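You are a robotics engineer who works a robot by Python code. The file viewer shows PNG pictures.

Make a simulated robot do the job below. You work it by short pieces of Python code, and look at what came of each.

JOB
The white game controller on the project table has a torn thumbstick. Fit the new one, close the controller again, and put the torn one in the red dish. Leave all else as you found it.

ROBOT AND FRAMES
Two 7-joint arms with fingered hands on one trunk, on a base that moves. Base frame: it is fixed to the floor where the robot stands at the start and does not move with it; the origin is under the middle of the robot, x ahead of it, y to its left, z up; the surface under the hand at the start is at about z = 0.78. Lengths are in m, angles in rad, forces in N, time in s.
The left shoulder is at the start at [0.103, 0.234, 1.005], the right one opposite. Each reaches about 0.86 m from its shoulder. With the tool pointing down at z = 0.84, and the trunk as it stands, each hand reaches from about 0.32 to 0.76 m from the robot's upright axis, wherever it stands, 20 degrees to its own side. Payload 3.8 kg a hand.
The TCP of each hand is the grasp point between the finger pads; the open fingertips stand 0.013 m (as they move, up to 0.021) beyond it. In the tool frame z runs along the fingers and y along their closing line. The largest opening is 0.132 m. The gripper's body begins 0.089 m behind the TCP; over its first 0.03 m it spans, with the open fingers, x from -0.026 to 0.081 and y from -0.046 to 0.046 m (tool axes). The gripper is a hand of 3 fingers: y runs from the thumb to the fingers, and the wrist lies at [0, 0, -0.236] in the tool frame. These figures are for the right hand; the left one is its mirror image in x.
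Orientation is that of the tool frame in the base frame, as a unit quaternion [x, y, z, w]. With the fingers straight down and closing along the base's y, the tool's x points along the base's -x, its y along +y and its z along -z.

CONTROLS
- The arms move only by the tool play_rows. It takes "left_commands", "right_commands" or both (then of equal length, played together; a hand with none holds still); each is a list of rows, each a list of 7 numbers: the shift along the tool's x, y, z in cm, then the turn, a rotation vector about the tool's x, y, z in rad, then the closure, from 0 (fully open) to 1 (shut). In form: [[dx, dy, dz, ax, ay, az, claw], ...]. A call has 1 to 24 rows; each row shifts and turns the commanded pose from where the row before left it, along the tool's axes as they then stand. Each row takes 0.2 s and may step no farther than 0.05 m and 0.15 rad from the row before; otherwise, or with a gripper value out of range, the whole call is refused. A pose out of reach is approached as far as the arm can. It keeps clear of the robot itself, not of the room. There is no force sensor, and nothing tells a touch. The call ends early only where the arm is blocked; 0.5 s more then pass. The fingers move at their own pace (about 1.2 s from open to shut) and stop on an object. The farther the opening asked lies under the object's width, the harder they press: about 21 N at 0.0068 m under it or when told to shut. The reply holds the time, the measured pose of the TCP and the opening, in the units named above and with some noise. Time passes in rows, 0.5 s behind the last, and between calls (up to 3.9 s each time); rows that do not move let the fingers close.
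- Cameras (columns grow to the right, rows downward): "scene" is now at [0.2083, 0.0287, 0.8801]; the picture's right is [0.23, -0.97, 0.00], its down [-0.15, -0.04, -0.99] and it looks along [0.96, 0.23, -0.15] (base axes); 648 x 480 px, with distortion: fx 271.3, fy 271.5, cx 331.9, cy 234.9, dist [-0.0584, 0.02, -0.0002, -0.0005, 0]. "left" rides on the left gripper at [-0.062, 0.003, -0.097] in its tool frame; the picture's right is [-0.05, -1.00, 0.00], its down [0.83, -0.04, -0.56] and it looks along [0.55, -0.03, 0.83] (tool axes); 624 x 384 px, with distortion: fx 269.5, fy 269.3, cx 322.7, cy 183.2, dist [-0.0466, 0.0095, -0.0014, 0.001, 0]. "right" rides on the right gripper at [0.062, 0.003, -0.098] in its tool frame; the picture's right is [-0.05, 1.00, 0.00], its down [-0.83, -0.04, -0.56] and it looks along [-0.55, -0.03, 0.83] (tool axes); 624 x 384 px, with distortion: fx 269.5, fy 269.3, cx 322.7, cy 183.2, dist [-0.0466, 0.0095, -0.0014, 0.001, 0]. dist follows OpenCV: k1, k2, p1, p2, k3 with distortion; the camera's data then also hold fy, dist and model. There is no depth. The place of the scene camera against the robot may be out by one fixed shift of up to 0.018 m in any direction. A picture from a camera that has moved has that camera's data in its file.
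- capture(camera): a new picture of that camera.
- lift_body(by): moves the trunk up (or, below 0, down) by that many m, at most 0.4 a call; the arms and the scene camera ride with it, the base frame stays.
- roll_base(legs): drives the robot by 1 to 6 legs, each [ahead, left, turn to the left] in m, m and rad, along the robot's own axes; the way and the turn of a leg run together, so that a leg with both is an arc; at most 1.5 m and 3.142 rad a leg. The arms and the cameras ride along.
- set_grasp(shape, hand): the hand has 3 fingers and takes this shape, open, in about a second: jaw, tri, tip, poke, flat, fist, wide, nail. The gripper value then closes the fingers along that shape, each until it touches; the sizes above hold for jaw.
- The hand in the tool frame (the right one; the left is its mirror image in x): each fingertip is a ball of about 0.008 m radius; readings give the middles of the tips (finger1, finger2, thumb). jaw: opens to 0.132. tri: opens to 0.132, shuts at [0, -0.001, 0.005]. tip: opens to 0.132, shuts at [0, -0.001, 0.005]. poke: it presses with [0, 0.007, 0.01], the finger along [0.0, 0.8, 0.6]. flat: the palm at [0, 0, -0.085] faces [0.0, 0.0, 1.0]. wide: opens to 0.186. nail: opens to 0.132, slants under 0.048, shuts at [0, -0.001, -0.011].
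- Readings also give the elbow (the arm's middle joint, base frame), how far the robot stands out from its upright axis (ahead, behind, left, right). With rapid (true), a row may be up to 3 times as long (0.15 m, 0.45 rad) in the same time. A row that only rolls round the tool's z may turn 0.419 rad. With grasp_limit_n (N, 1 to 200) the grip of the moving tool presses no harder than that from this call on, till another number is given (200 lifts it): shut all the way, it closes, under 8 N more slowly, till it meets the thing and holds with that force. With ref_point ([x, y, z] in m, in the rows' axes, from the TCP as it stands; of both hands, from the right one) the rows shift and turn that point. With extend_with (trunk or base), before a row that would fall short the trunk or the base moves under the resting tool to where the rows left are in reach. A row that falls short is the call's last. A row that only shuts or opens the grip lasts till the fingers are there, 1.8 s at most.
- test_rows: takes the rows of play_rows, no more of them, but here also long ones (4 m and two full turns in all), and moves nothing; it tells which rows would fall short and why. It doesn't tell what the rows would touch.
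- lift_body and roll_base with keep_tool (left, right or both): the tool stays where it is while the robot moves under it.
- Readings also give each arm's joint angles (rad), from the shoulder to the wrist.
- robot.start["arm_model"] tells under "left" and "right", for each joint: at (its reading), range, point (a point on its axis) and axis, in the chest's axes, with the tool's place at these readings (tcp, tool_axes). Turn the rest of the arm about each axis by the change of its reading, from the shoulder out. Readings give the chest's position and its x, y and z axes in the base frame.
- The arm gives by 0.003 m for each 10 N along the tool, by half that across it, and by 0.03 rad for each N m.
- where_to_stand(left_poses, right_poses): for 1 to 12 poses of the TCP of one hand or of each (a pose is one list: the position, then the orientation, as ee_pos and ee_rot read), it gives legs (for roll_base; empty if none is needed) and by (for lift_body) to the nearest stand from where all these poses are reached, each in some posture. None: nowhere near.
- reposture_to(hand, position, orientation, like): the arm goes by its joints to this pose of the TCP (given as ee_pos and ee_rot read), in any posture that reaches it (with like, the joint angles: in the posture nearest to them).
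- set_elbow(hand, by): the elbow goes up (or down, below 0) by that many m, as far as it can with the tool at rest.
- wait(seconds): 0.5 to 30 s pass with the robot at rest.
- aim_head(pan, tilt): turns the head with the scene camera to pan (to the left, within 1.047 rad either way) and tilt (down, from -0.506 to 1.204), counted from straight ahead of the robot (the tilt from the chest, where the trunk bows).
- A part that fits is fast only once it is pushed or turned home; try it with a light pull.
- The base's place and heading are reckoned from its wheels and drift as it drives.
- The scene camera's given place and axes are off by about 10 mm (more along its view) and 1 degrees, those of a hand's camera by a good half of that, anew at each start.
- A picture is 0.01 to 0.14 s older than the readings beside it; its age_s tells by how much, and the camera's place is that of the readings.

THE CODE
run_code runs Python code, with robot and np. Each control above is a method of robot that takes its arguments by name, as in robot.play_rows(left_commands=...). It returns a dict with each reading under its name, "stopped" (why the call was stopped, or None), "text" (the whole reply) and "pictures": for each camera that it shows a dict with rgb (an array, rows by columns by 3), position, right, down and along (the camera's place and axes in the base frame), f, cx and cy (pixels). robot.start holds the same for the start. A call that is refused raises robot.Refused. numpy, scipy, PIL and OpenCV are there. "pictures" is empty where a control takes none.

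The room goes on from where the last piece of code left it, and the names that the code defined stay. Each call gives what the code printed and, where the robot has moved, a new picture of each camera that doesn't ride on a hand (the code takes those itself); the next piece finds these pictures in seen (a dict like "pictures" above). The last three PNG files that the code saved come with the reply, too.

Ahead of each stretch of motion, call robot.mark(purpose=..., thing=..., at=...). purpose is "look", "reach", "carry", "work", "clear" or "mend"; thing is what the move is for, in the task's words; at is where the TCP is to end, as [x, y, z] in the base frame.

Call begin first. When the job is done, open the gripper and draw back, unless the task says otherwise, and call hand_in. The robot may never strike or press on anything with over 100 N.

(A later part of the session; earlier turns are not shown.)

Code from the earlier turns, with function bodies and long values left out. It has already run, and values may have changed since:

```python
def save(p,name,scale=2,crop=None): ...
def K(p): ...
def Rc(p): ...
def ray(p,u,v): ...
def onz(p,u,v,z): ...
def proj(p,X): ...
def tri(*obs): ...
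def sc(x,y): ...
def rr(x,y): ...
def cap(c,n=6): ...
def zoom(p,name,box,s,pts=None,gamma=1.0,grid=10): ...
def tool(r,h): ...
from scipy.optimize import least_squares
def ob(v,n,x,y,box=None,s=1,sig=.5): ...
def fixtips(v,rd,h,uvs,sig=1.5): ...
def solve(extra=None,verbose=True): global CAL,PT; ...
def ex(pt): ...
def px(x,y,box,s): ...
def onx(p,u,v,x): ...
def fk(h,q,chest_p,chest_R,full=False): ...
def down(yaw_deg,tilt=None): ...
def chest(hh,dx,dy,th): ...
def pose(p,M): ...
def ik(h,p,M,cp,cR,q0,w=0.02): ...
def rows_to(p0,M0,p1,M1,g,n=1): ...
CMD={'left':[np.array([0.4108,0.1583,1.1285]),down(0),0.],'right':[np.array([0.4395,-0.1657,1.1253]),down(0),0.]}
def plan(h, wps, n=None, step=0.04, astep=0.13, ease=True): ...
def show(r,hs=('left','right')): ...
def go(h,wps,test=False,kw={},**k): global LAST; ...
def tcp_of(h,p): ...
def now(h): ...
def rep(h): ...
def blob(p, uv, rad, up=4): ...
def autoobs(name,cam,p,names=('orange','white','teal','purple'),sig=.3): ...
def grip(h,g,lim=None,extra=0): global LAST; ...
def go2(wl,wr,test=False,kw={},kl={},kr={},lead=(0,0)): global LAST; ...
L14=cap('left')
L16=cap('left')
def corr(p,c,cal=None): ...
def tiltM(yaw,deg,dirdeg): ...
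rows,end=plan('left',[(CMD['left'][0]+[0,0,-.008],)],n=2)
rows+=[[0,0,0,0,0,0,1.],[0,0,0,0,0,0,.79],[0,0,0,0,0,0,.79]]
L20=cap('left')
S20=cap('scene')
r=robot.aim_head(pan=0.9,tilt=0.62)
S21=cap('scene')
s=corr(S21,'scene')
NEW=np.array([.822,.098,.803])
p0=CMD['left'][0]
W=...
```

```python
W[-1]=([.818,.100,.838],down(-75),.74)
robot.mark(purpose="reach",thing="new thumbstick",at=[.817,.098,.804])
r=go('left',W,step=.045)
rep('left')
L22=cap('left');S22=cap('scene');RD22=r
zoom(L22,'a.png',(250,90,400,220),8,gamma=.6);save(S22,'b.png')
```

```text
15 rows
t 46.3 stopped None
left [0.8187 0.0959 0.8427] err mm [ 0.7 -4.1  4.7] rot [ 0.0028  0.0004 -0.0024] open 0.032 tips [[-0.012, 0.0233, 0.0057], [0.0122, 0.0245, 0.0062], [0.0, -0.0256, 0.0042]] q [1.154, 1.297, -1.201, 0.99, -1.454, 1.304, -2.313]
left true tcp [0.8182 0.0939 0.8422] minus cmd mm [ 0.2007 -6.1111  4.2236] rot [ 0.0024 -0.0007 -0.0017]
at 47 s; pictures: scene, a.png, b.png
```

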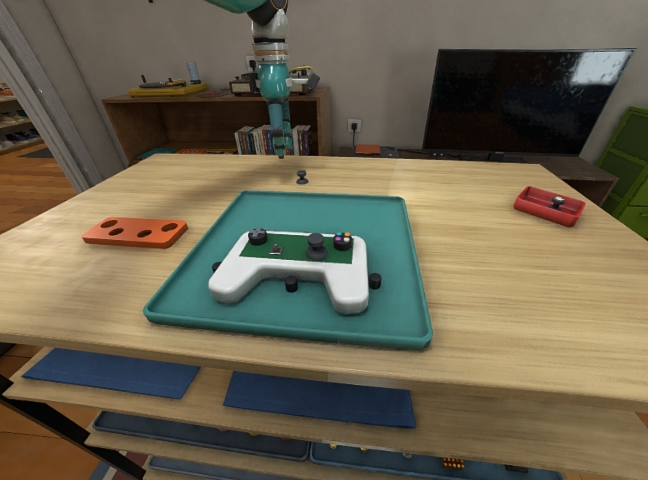

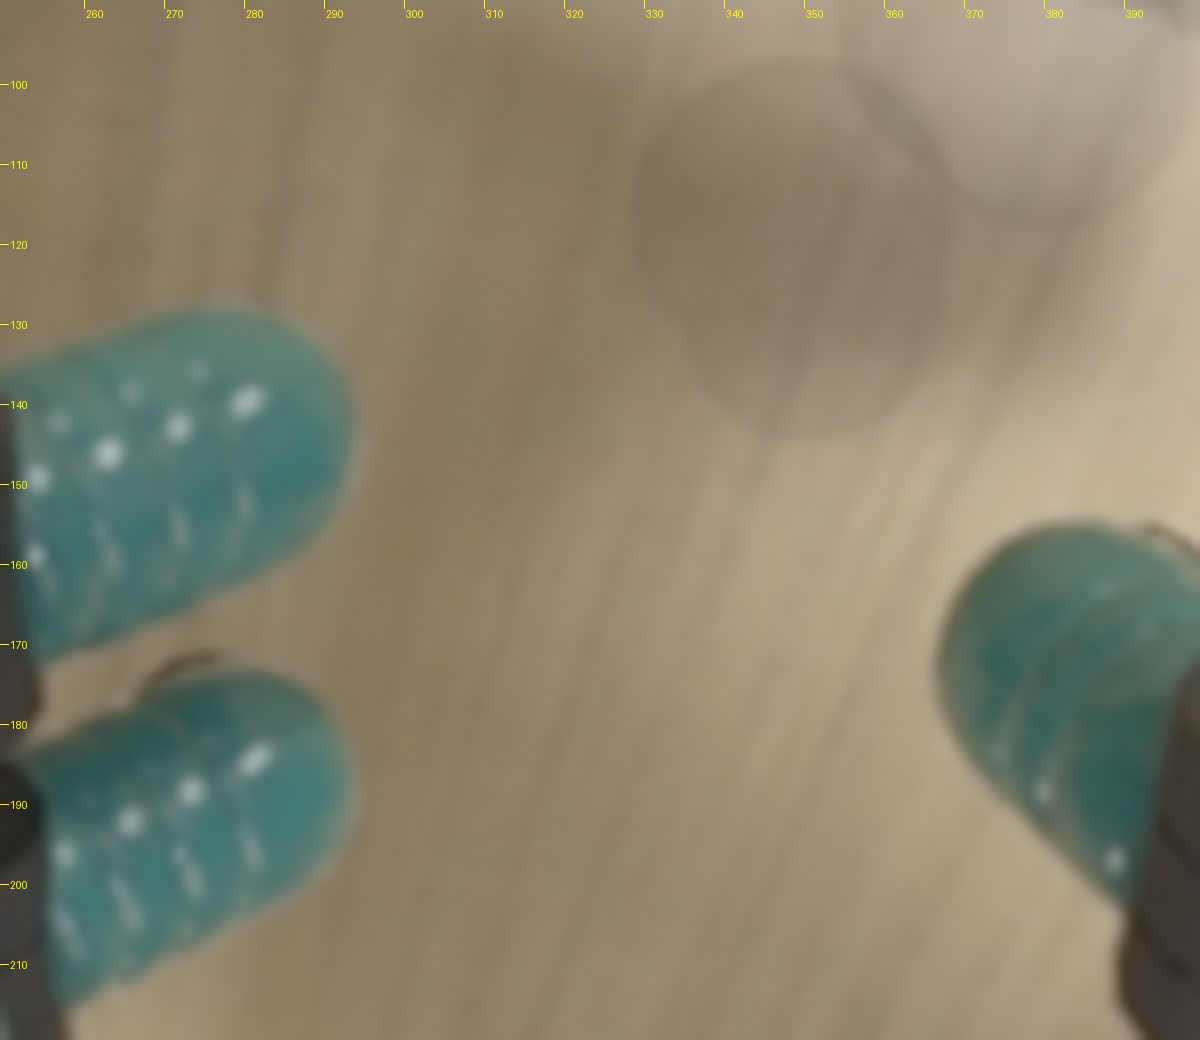

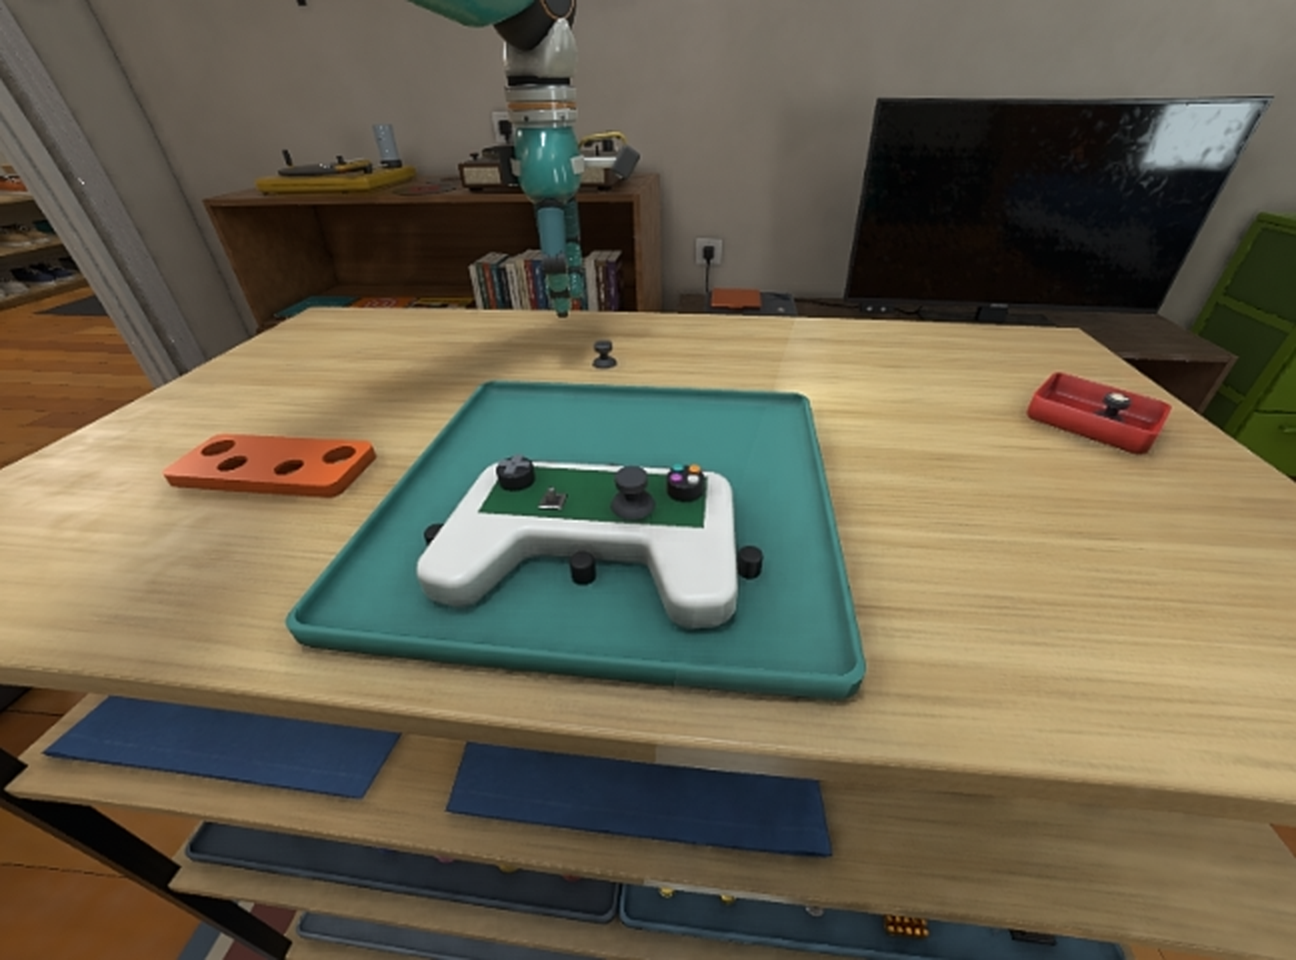

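```python
save(L22,'c.png')
a=robot.capture(camera='left')['pictures']['left']
L23=cap('left');S23=cap('scene',3)
b=robot.capture(camera='left')['pictures']['left']
print(np.abs(a['rgb'].astype(float)-b['rgb']).max(),a['position'],b['position'])
save(L23,'a.png');zoom(S23,'b.png',(260,130,340,200),12,gamma=.7)
```

```text
8.0 [0.8368 0.0344 0.9397] [0.8368 0.0344 0.9397]
at 47 s; pictures: c.png, a.png, b.png
```

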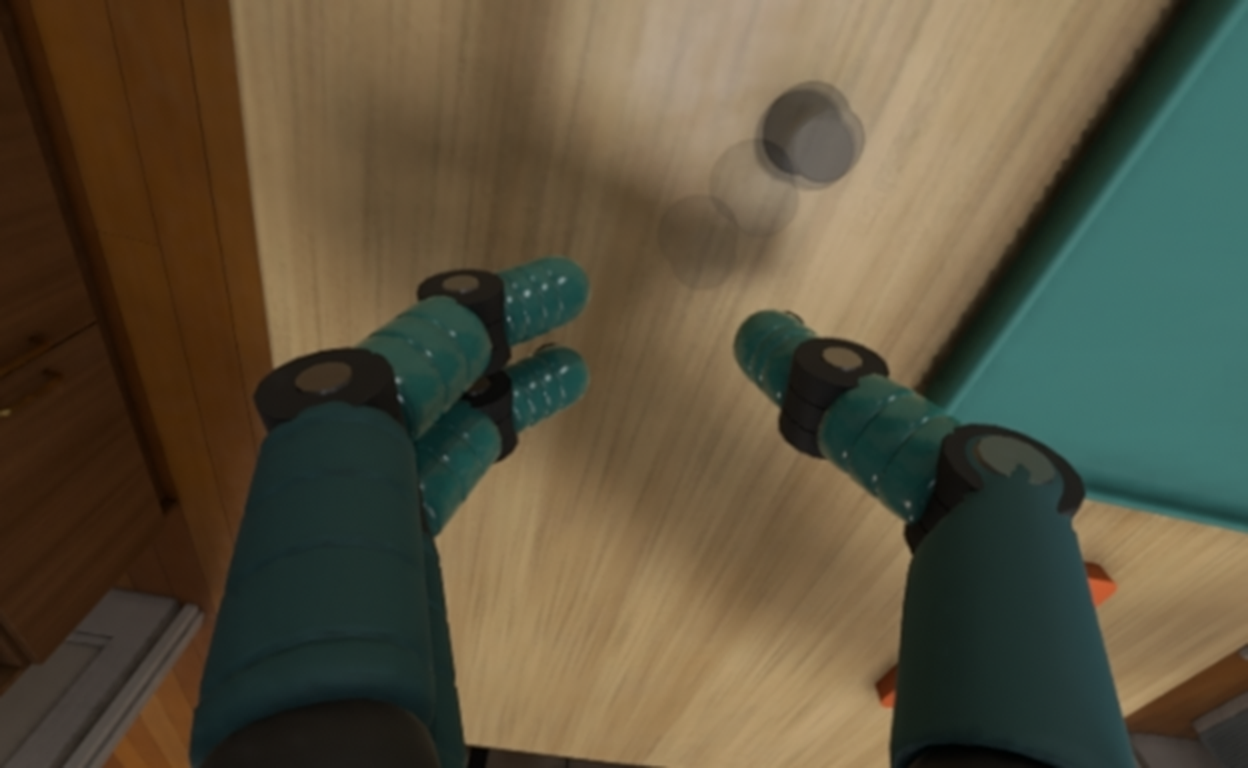

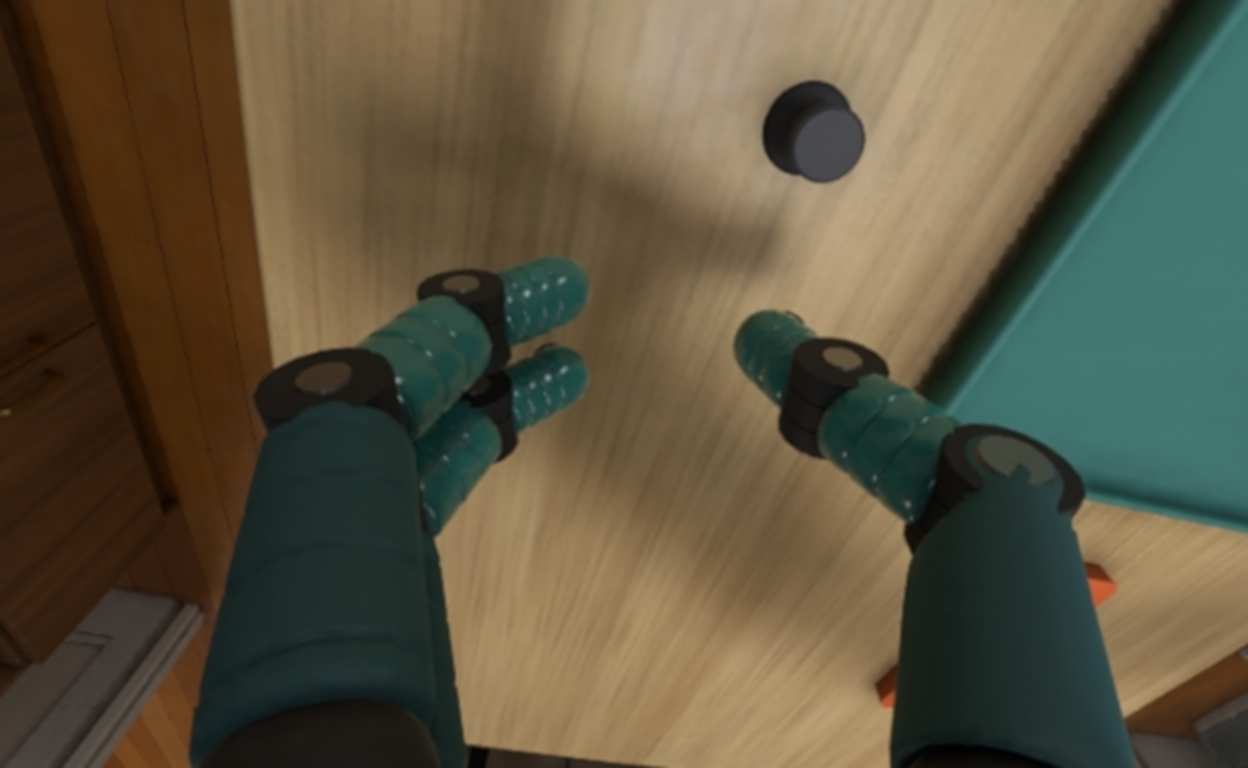

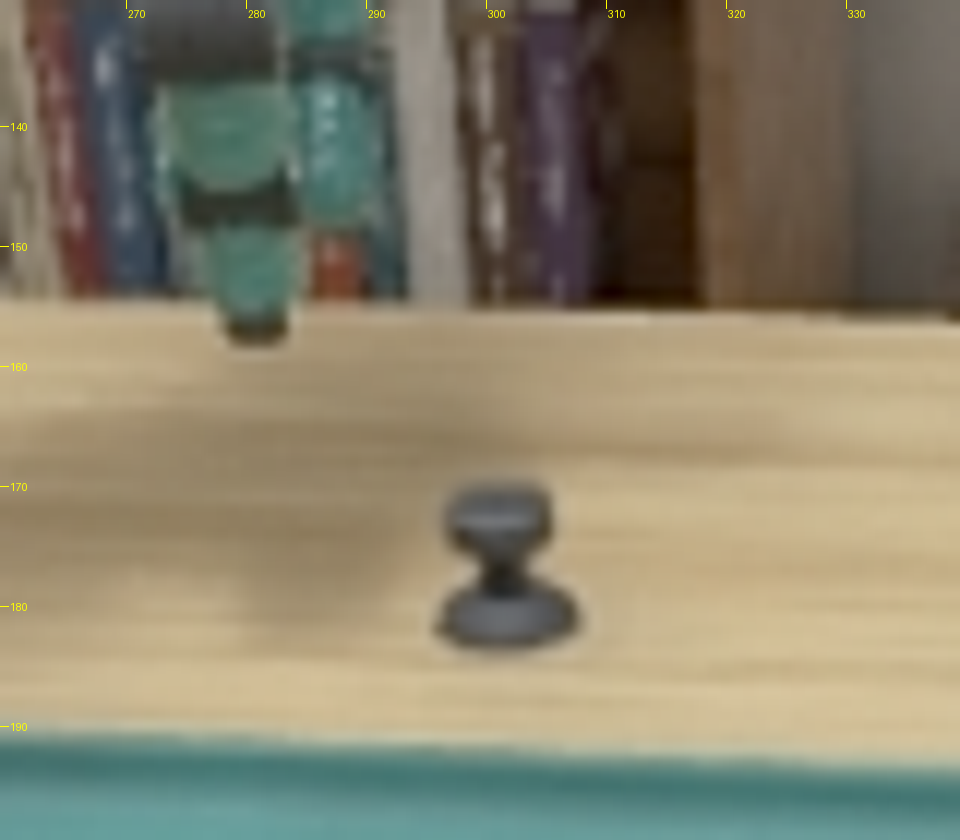

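```python
from scipy.ndimage import map_coordinates,gaussian_filter
def circ(c,R,ang): 
    a=np.radians(ang);return np.c_[c[0]+R*np.cos(a),c[1]+R*np.sin(a),np.full(len(a),c[2])]
def edge_along(img,P0,N,w=3.):
    t=np.arange(-w,w+.01,.1);out=[];st_=[]
    for p,n in zip(P0,N):
        tn=np.array([-n[1],n[0]]);prof=0
        for k in(-.7,0,.7):
            q=p+k*tn+t[:,None]*n;prof=prof+np.array([map_coordinates(img[...,ch],[q[:,1],q[:,0]],order=3,prefilter=False,mode='nearest') for ch in range(3)]).T
        g=np.linalg.norm(np.gradient(prof,axis=0),axis=1);i=g.argmax()
        m=np.clip(g-.6*g[i],0,None)*(abs(t-t[i])<1.6);out.append(p+n*(m@t/m.sum()));st_.append(g[i])
    return np.array(out),np.array(st_)
def fitcirc(q,c,R,ang,free='xy',w=(4,2.5,1.5),gamma=.7):
    img=255*(np.asarray(q['rgb'],float)/255)**gamma;c=np.array(c,float);ang=np.array(ang,float)
    for ww in w:
        P0=proj(q,circ(c,R,ang));T=proj(q,circ(c,R,ang+.5))-P0;N=np.c_[T[:,1],-T[:,0]];N/=np.linalg.norm(N,axis=1)[:,None]
        E,_=edge_along(img,P0,N,ww)
        def f(x):
            cc=[x[0],x[1],x[2] if 'z' in free else c[2]];RR=x[2] if 'r' in free else R
            return np.r_[((proj(q,circ(cc,RR,ang))-E)*N).sum(1),1e-6*x[2]]
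        s_=least_squares(f,[c[0],c[1],R if 'r' in free else c[2]],x_scale=.001,loss='soft_l1',f_scale=.3)
        c[:2]=s_.x[:2]
        if 'z' in free:c[2]=s_.x[2]
        if 'r' in free:R=s_.x[2]
    return c,R,np.sqrt(np.mean(s_.fun**2))
l=corr(L23,'left');c0=onz(l,413.7,71.3,.803);print(c0)
print('cap',fitcirc(l,c0,.009,np.arange(60,250,8),'xyr'))
print('skirt',fitcirc(l,[c0[0],c0[1],.7805],.012,np.arange(-120,70,8),'xyr'))
l=corr(L14,'left');c1=onz(l,332,58.5,.8355)
print('ref capR',fitcirc(l,c1,.009,np.arange(30,150,6),'xyr'),fitcirc(l,c1,.009,np.arange(0,360,6),'xyr'))
print('ref skirtR',fitcirc(l,[c1[0],c1[1],.8130],.012,np.arange(-190,10,6),'xyr'))
zoom(L23,'a.png',(370,30,450,105),12,gamma=.6,pts=proj(corr(L23,'left'),np.r_[circ(c0,.009,np.arange(0,360,15)),circ([c0[0],c0[1],.7805],.012,np.arange(0,360,15))]))
```

```text
[0.789  0.0462 0.803 ]
cap (array([0.789 , 0.0467, 0.803 ]), np.float64(0.00936007901373752), np.float64(0.2996225357960878))
skirt (array([0.7883, 0.0467, 0.7805]), np.float64(0.012754609466945203), np.float64(0.06683382402064661))
ref capR (array([ 0.524 , -0.0349,  0.8355]), np.float64(0.009645802619806704), np.float64(0.41865817929608734)) (array([ 0.5243, -0.0337,  0.8355]), np.float64(0.008633594334787791), np.float64(0.6302491513625427))
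ref skirtR (array([ 0.5248, -0.0337,  0.813 ]), np.float64(0.01314902463469926), np.float64(0.4586932376854026))
at 47 s; pictures: a.png
```

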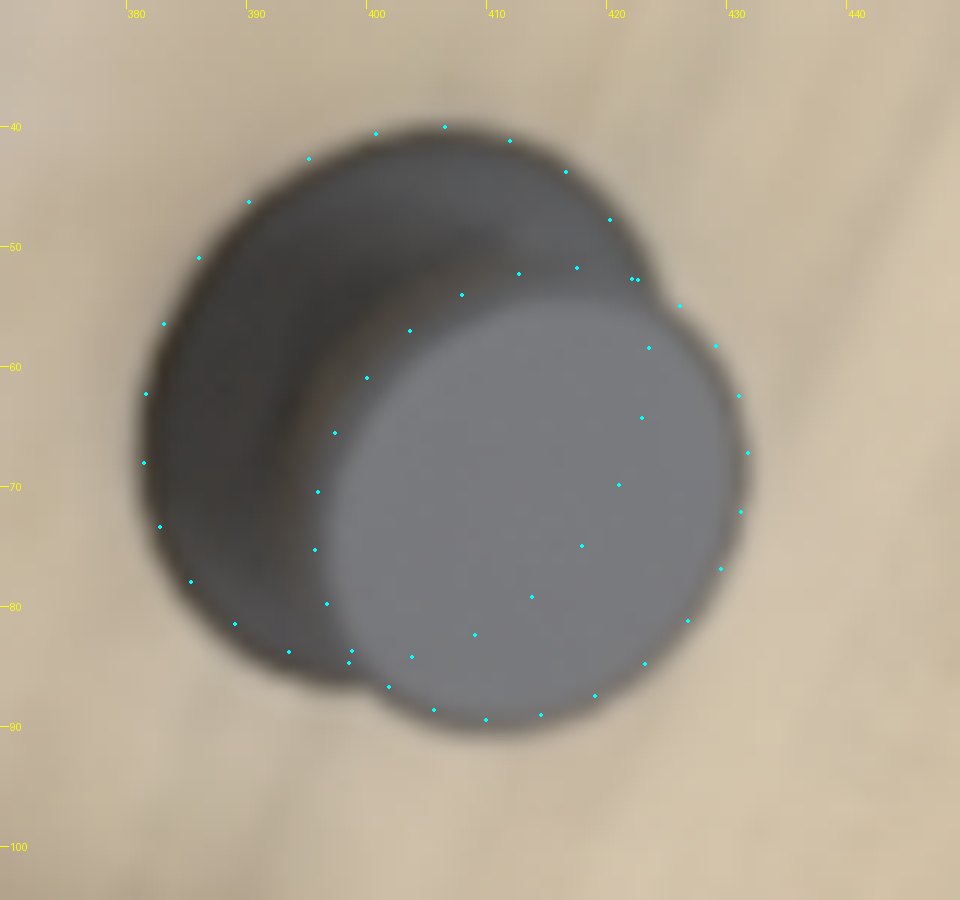

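```python
robot.mark(purpose="reach",thing="new thumbstick",at=[.7865,.046,.804])
t,M=now('left');d=np.array([.7886,.0467,.819])-.0025*M[:,1]-t;print(d)
r=go('left',[(CMD['left'][0]+d*[.85,.85,.35],None,.76),(CMD['left'][0]+d,None,.78)],n=4)
rep('left')
L24=cap('left');S24=cap('scene',3);RD24=r
l=corr(L24,'left')
zoom(L24,'a.png',(260,100,400,220),8,gamma=.6,pts=proj(l,np.r_[circ([.7886,.0467,.803],.009,np.arange(0,360,15)),circ([.7886,.0467,.7805],.0127,np.arange(0,360,15))]))
```

```text
[-0.032  -0.0475 -0.0234]
4 rows
t 48.1 stopped None
left [0.7874 0.0476 0.8165] err mm [ 1.4221 -4.8976  1.8521] rot [ 0.006  -0.0021 -0.0036] open 0.0288 tips [[-0.013, 0.0227, 0.0047], [0.0119, 0.0229, 0.0045], [-0.0005, -0.0238, 0.0033]] q [1.14, 1.269, -1.22, 1.155, -1.513, 1.251, -2.117]
left true tcp [0.7867 0.0463 0.8185] minus cmd mm [ 0.7673 -6.2388  3.8201] rot [ 0.0031 -0.0007 -0.0024]
at 48 s; pictures: scene, a.png
```

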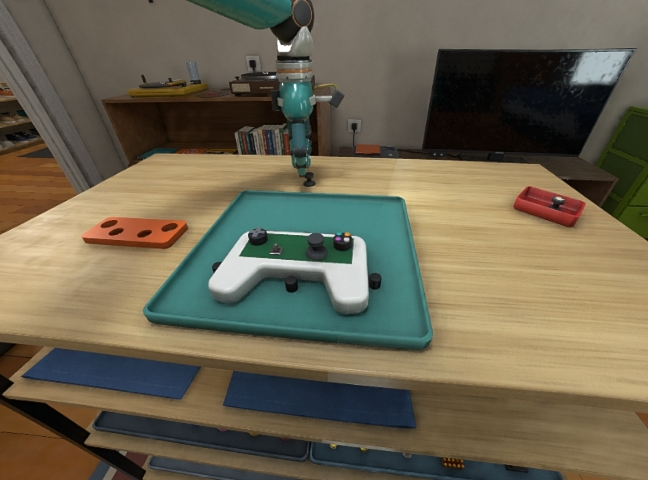

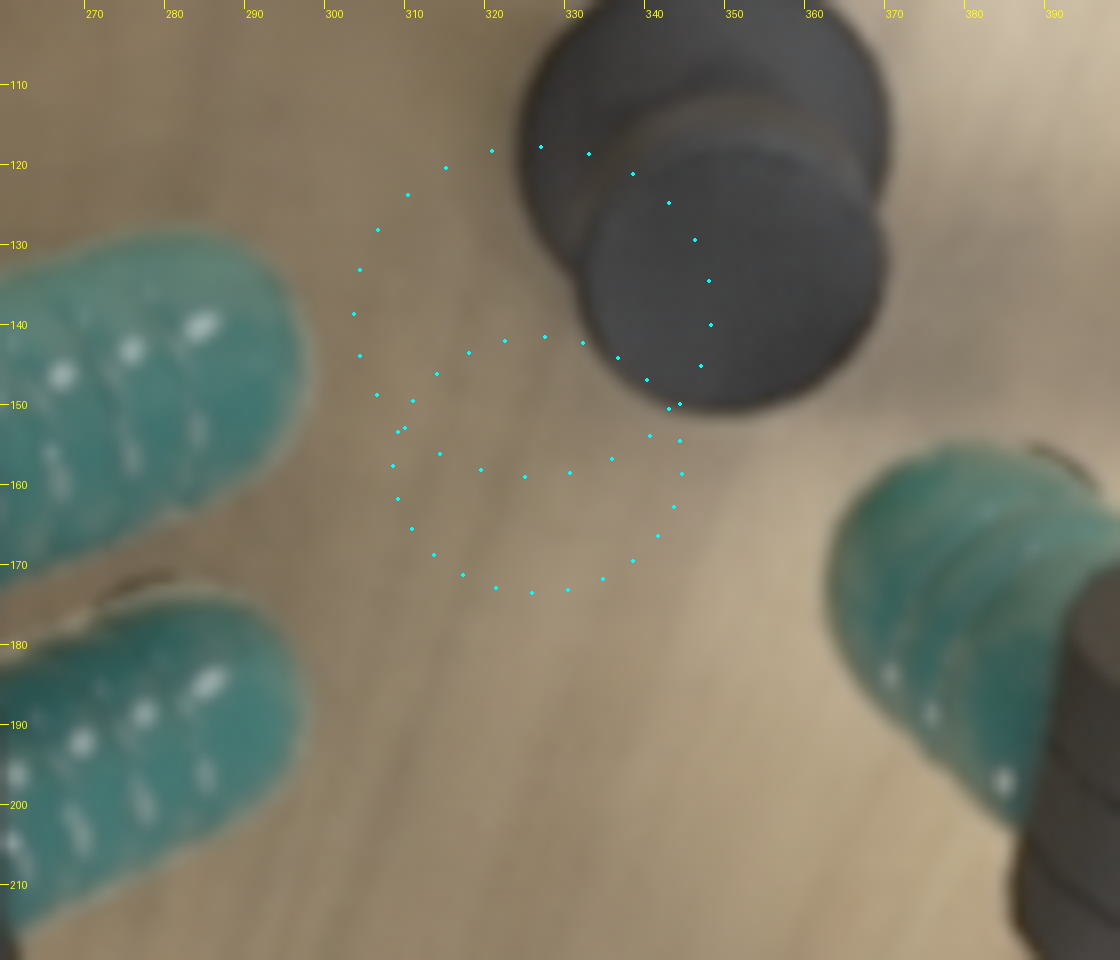

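```python
r=robot.wait(seconds=1.0);show(r,['left']);rep('left')
L25=cap('left');RD25=r
for p in(L24,L25):
    l=corr(p,'left');c0=onz(l,351,134,.803)
    print('cap',fitcirc(l,c0,.009,np.arange(20,220,8),'xyr'))
    print('skirt',fitcirc(l,[c0[0],c0[1],.7805],.0127,np.arange(-160,30,8),'xyr'))
zoom(L25,'a.png',(260,80,400,220),7,gamma=.6)
```

```text
t 49.1 stopped None
left [0.7874 0.0476 0.8164] err mm [ 1.4221 -4.8976  1.7521] rot [ 0.0044 -0.0008 -0.0036] open 0.0288 tips [[-0.013, 0.0227, 0.0047], [0.0119, 0.0229, 0.0045], [-0.0005, -0.0238, 0.0033]] q [1.14, 1.269, -1.218, 1.155, -1.511, 1.251, -2.119]
left true tcp [0.7868 0.0462 0.8184] minus cmd mm [ 0.7969 -6.2506  3.7312] rot [ 0.0029  0.     -0.0024]
cap (array([0.7816, 0.0311, 0.803 ]), np.float64(0.009298349869091262), np.float64(0.06738001343960388))
skirt (array([0.7812, 0.0316, 0.7805]), np.float64(0.012843928266634472), np.float64(0.05565049132621515))
cap (array([0.7817, 0.031 , 0.803 ]), np.float64(0.009312306015542024), np.float64(0.06411339829625663))
skirt (array([0.7813, 0.0316, 0.7805]), np.float64(0.01286056203645987), np.float64(0.058891175726792824))
at 49 s; pictures: scene, a.png
```

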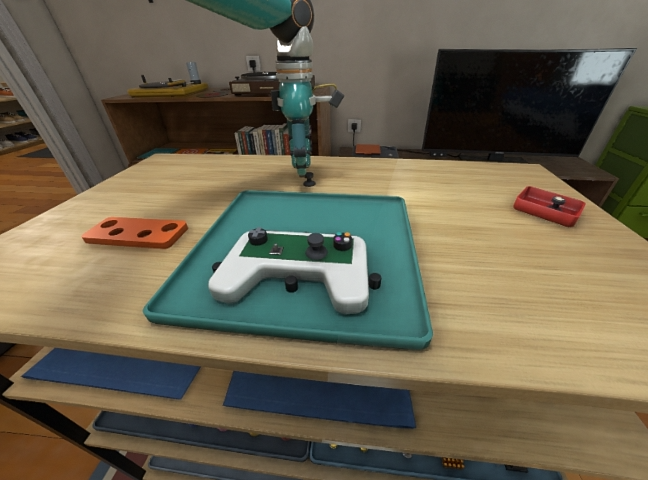

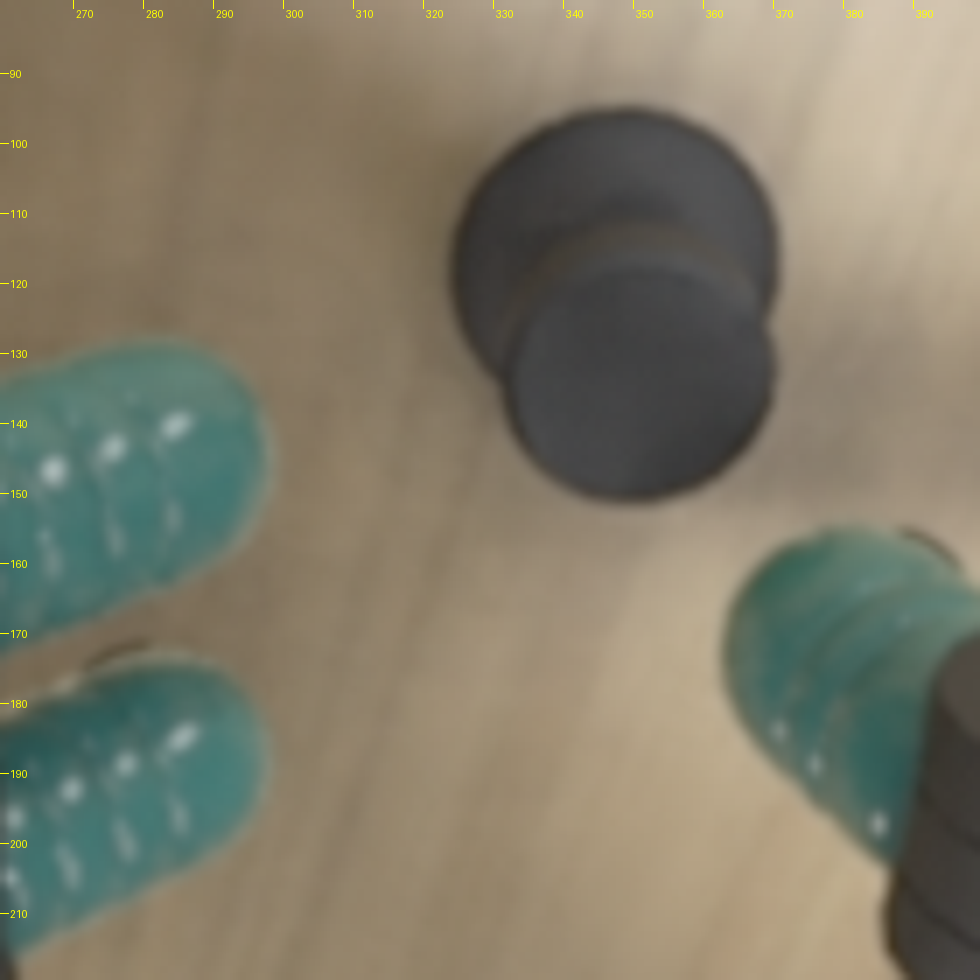

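```python
def intool(p,X):
    t,M=tcp_of('left',p);return M.T@(np.array(X)-t)
l=corr(L14,'left');c1=onz(l,325.7,171.3,.8356)
a=fitcirc(l,c1,.0093,np.arange(0,150,6),'xy');b=fitcirc(l,[c1[0],c1[1],.8131],.01285,np.arange(-180,10,6),'xyr')
print('torn',a,b,intool(L14,a[0]),intool(L14,b[0]))
l=corr(L25,'left');t,M=now('left')
d=np.array([.7815,.0312,.803])-M@np.array([0,.0024,.0012])-t;print(d)
r=go('left',[(CMD['left'][0]+d*[.9,.9,.05],),(CMD['left'][0]+d*[1,1,.5],),(CMD['left'][0]+d,)],n=6,ease=False)
rep('left')
L26=cap('left');RD26=r
l=corr(L26,'left');c0=onz(l,326,171,.803)
a=fitcirc(l,c0,.0093,np.arange(20,170,6),'xy');b=fitcirc(l,[c0[0],c0[1],.7805],.01285,np.arange(-165,25,6),'xyr')
print('new',a,b,intool(L26,a[0]),intool(L26,b[0]))
zoom(L26,'a.png',(260,100,400,220),8,gamma=.6);zoom(L14,'b.png',(260,100,400,220),8,gamma=.6)
```

```text
torn (array([0.5226, 0.0119, 0.8356]), 0.0093, np.float64(0.7305948132552524)) (array([0.5235, 0.0166, 0.8131]), np.float64(0.014305574560096204), np.float64(0.6363948533202995)) [-0.0021  0.0019  0.0011] [0.0025 0.0029 0.0236]
[-0.0076 -0.0157 -0.0142]
6 rows
t 50.6 stopped None
left [0.7796 0.0341 0.8034] err mm [ 1.2166 -2.7317  2.933 ] rot [ 0.0044 -0.0008 -0.0036] open 0.0288 tips [[-0.013, 0.0227, 0.0047], [0.0119, 0.0229, 0.0045], [-0.0005, -0.0238, 0.0033]] q [1.133, 1.237, -1.225, 1.162, -1.532, 1.232, -2.08]
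left true tcp [0.7795 0.0322 0.8039] minus cmd mm [ 1.1325 -4.5965  3.4676] rot [ 0.0028 -0.0015 -0.0024]
new (array([0.7817, 0.0304, 0.803 ]), 0.0093, np.float64(0.06758726343411324)) (array([0.7813, 0.0312, 0.7805]), np.float64(0.012853539902236711), np.float64(0.08003295804996588)) [-0.0024  0.0017  0.0009] [-0.0016  0.0014  0.0234]
at 51 s; pictures: scene, a.png, b.png
```

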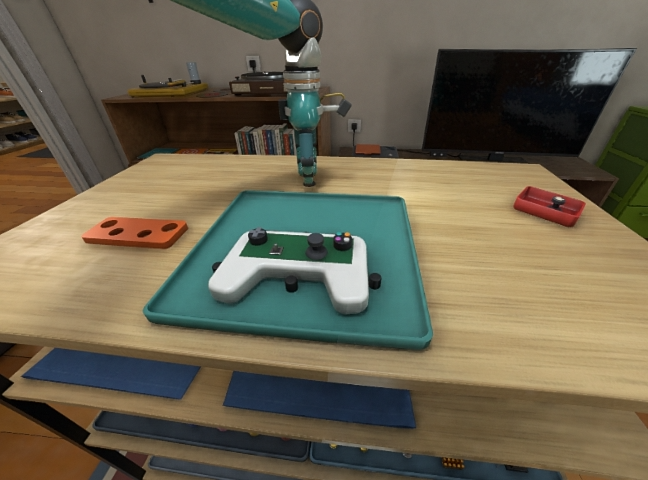

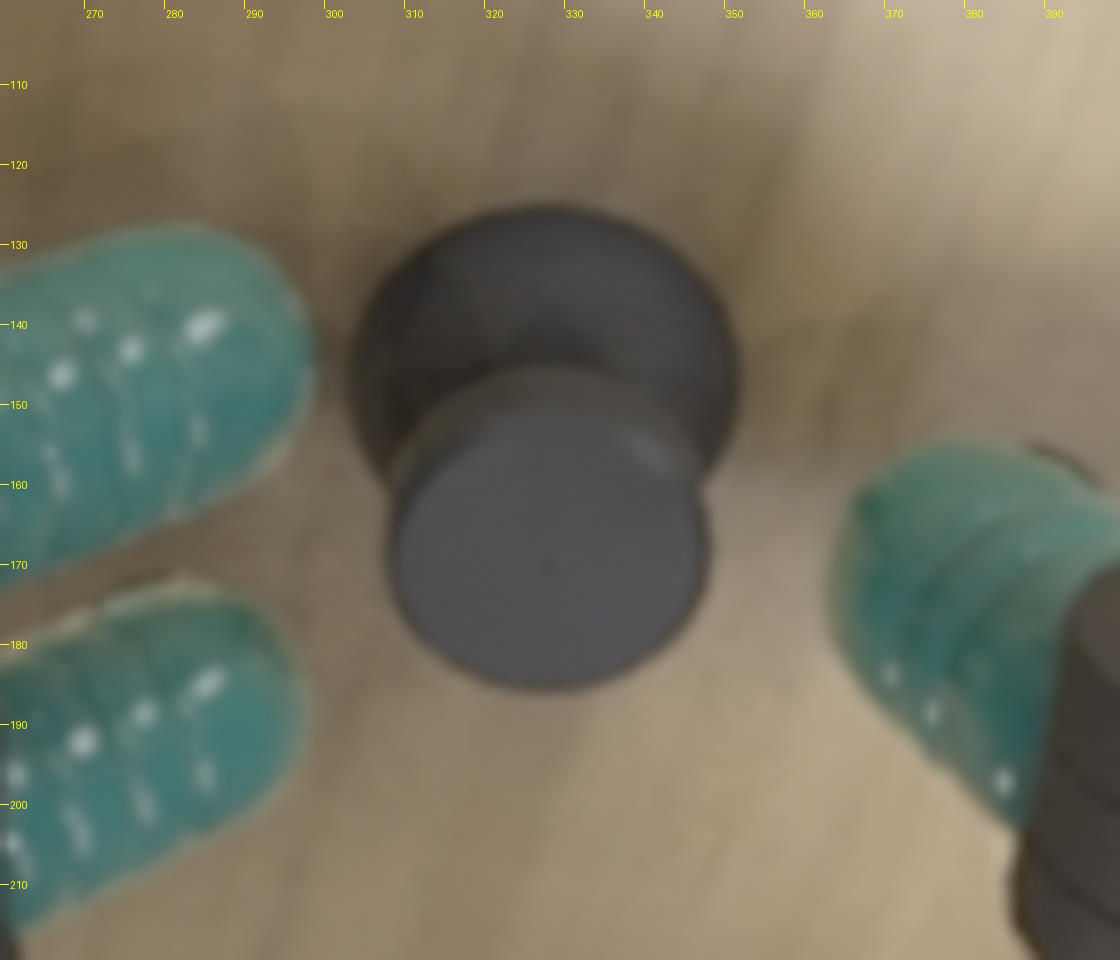

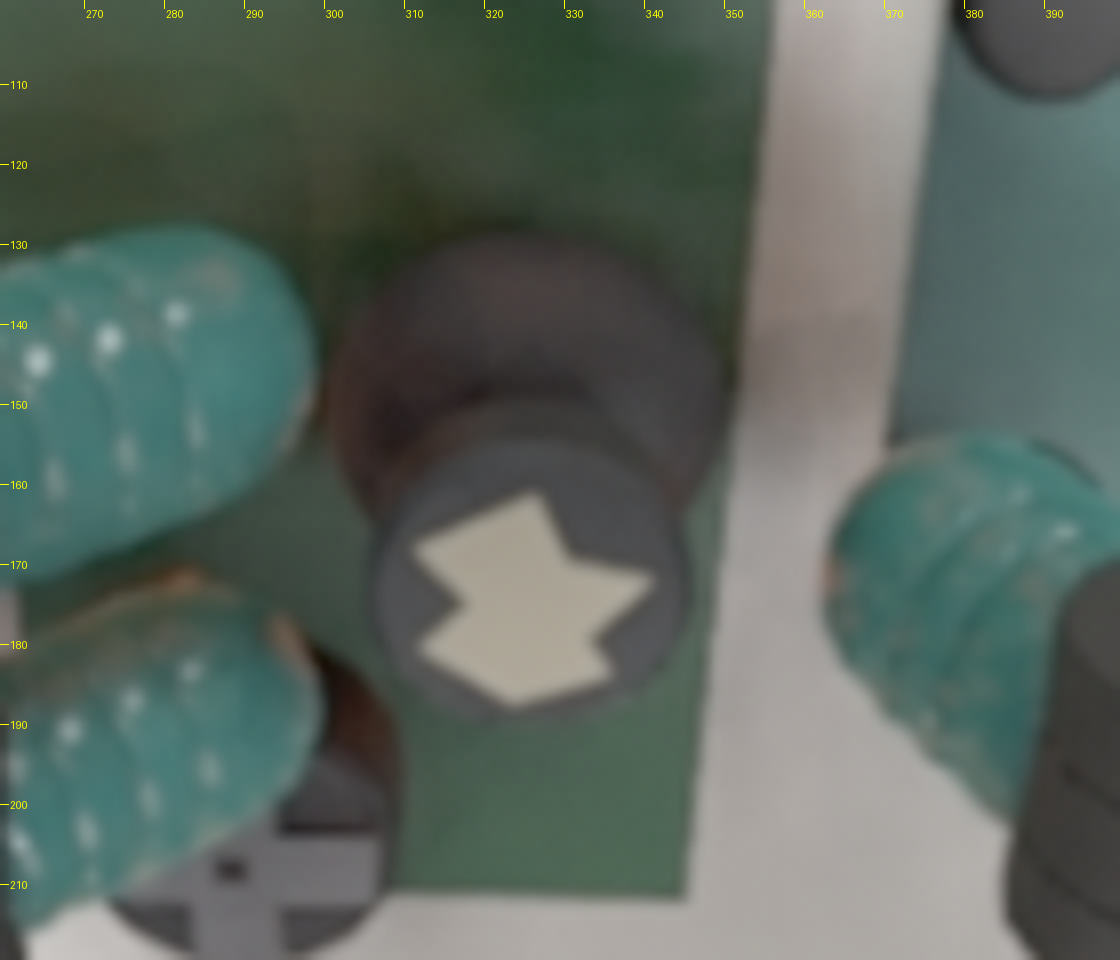

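```python
M=CMD['left'][1]
rows,end=plan('left',[(CMD['left'][0]+M@np.array([-.0017,-.0013,.0002]),)],n=1)
rows+=[[0,0,0,0,0,0,.78],[0,0,0,0,0,0,1.],[0,0,0,0,0,0,1.]]
r=robot.play_rows(left_commands=rows,grasp_limit_n=16);CMD['left']=end;CMD['left'][2]=1.;show(r,['left'])
L27=cap('left');RD27=r
zoom(L27,'a.png',(260,100,400,220),8,gamma=.6);zoom(L16,'b.png',(260,100,400,220),8,gamma=.6)
```

```text
t 52.4 stopped None
left [0.7797 0.0321 0.8024] err mm [ 2.1323 -2.7531  2.133 ] rot [ 0.0044 -0.0008 -0.0036] open 0.0116 tips [[-0.0124, 0.0105, 0.0057], [0.0125, 0.0119, 0.0057], [0.0, -0.013, 0.0028]] q [1.134, 1.234, -1.227, 1.166, -1.534, 1.232, -2.075]
at 52 s; pictures: scene, a.png, b.png
```

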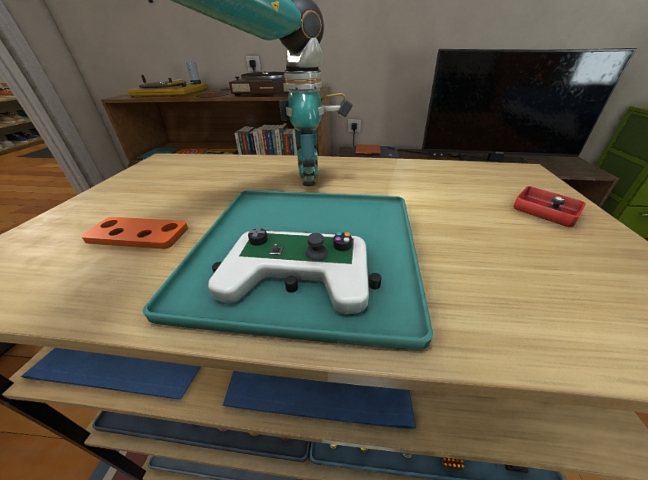

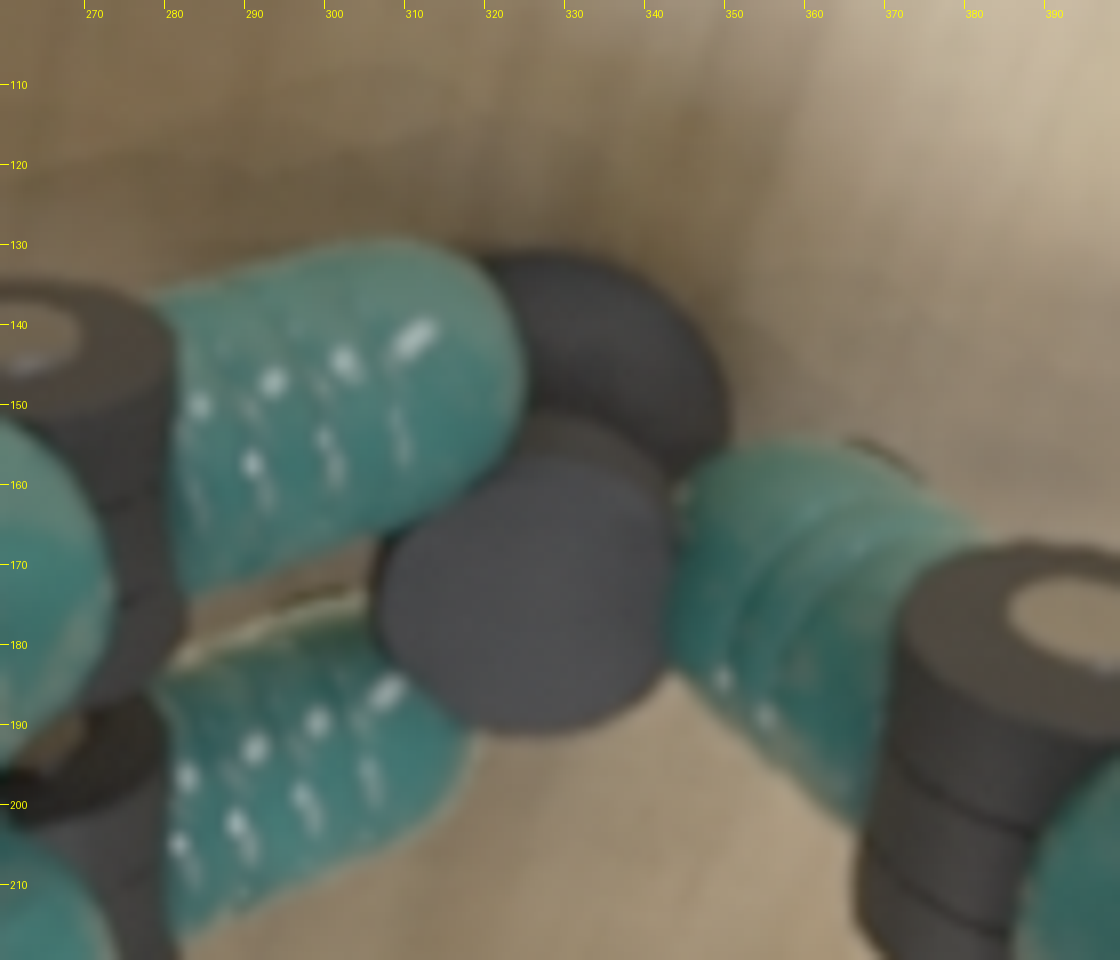

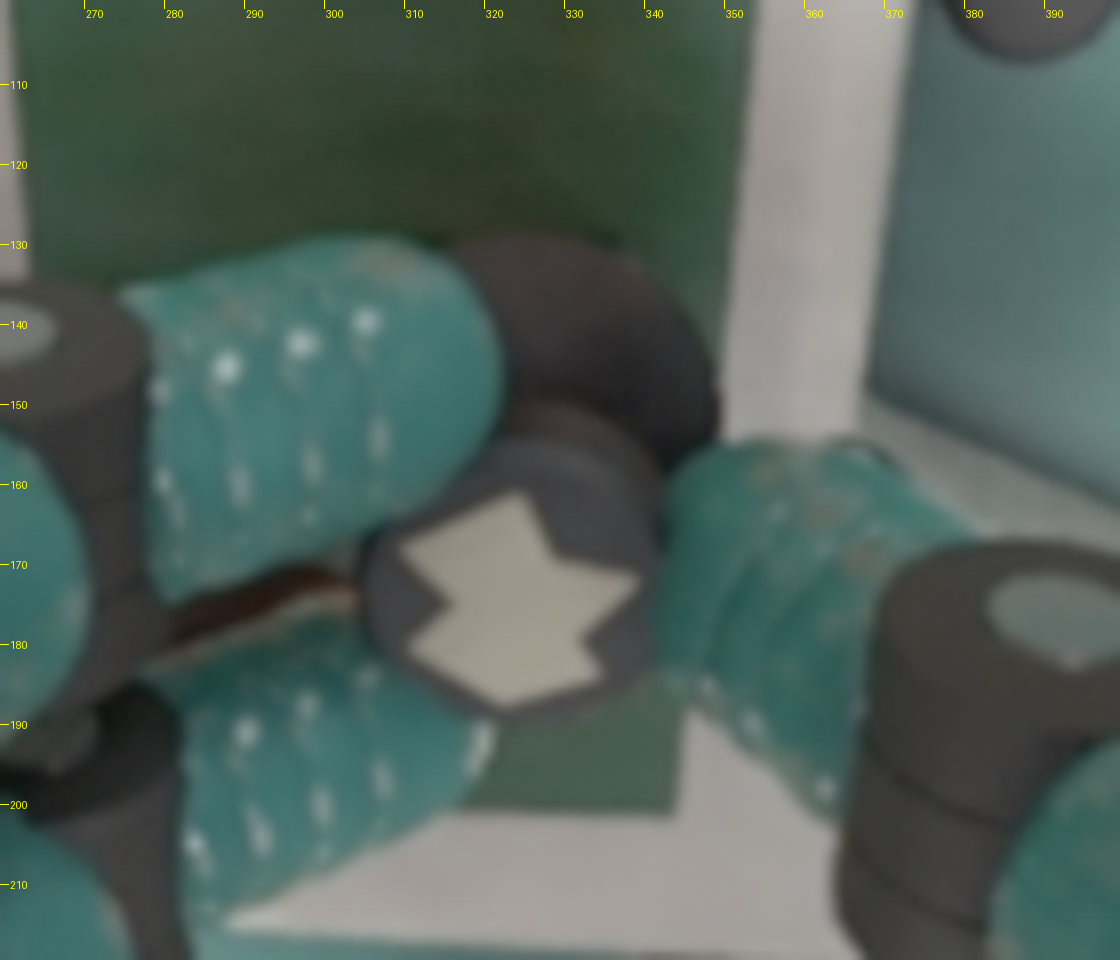

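```python
robot.mark(purpose="carry",thing="new thumbstick",at=[.529,.010,.837])
p0=CMD['left'][0]
W=[(p0+[-.002,0,.03],),([.72,.03,.875],down(-78)),([.555,.016,.888],down(-87)),([.528,.0135,.882],down(-88.3))]
go('left',W,test=True)
r=go('left',W)
rep('left')
L28=cap('left');S28=cap('scene');RD28=r
zoom(L28,'a.png',(250,0,400,200),6,gamma=.5);zoom(S28,'b.png',(225,170,375,275),9,gamma=.7)
```

```text
9 every row is in reach
left fingertips at the last pose, as now bent (base frame): [[0.541, -0.001, 0.88], [0.541, 0.023, 0.88], [0.516, 0.011, 0.882]]
9 rows
t 54.8 stopped None
left [0.5292 0.0127 0.8832] err mm [ 1.2 -0.8  1.2] rot [ 0.     -0.0028 -0.0042] open 0.0116 tips [[-0.0124, 0.0105, 0.0057], [0.0125, 0.0119, 0.0057], [0.0, -0.013, 0.0028]] q [1.138, 1.602, -1.206, 2.327, -1.682, 1.26, -1.447]
left true tcp [0.5278 0.0113 0.883 ] minus cmd mm [-0.2189 -2.1567  0.991 ] rot [-0.0048 -0.0034 -0.0062]
at 55 s; pictures: scene, a.png, b.png
```

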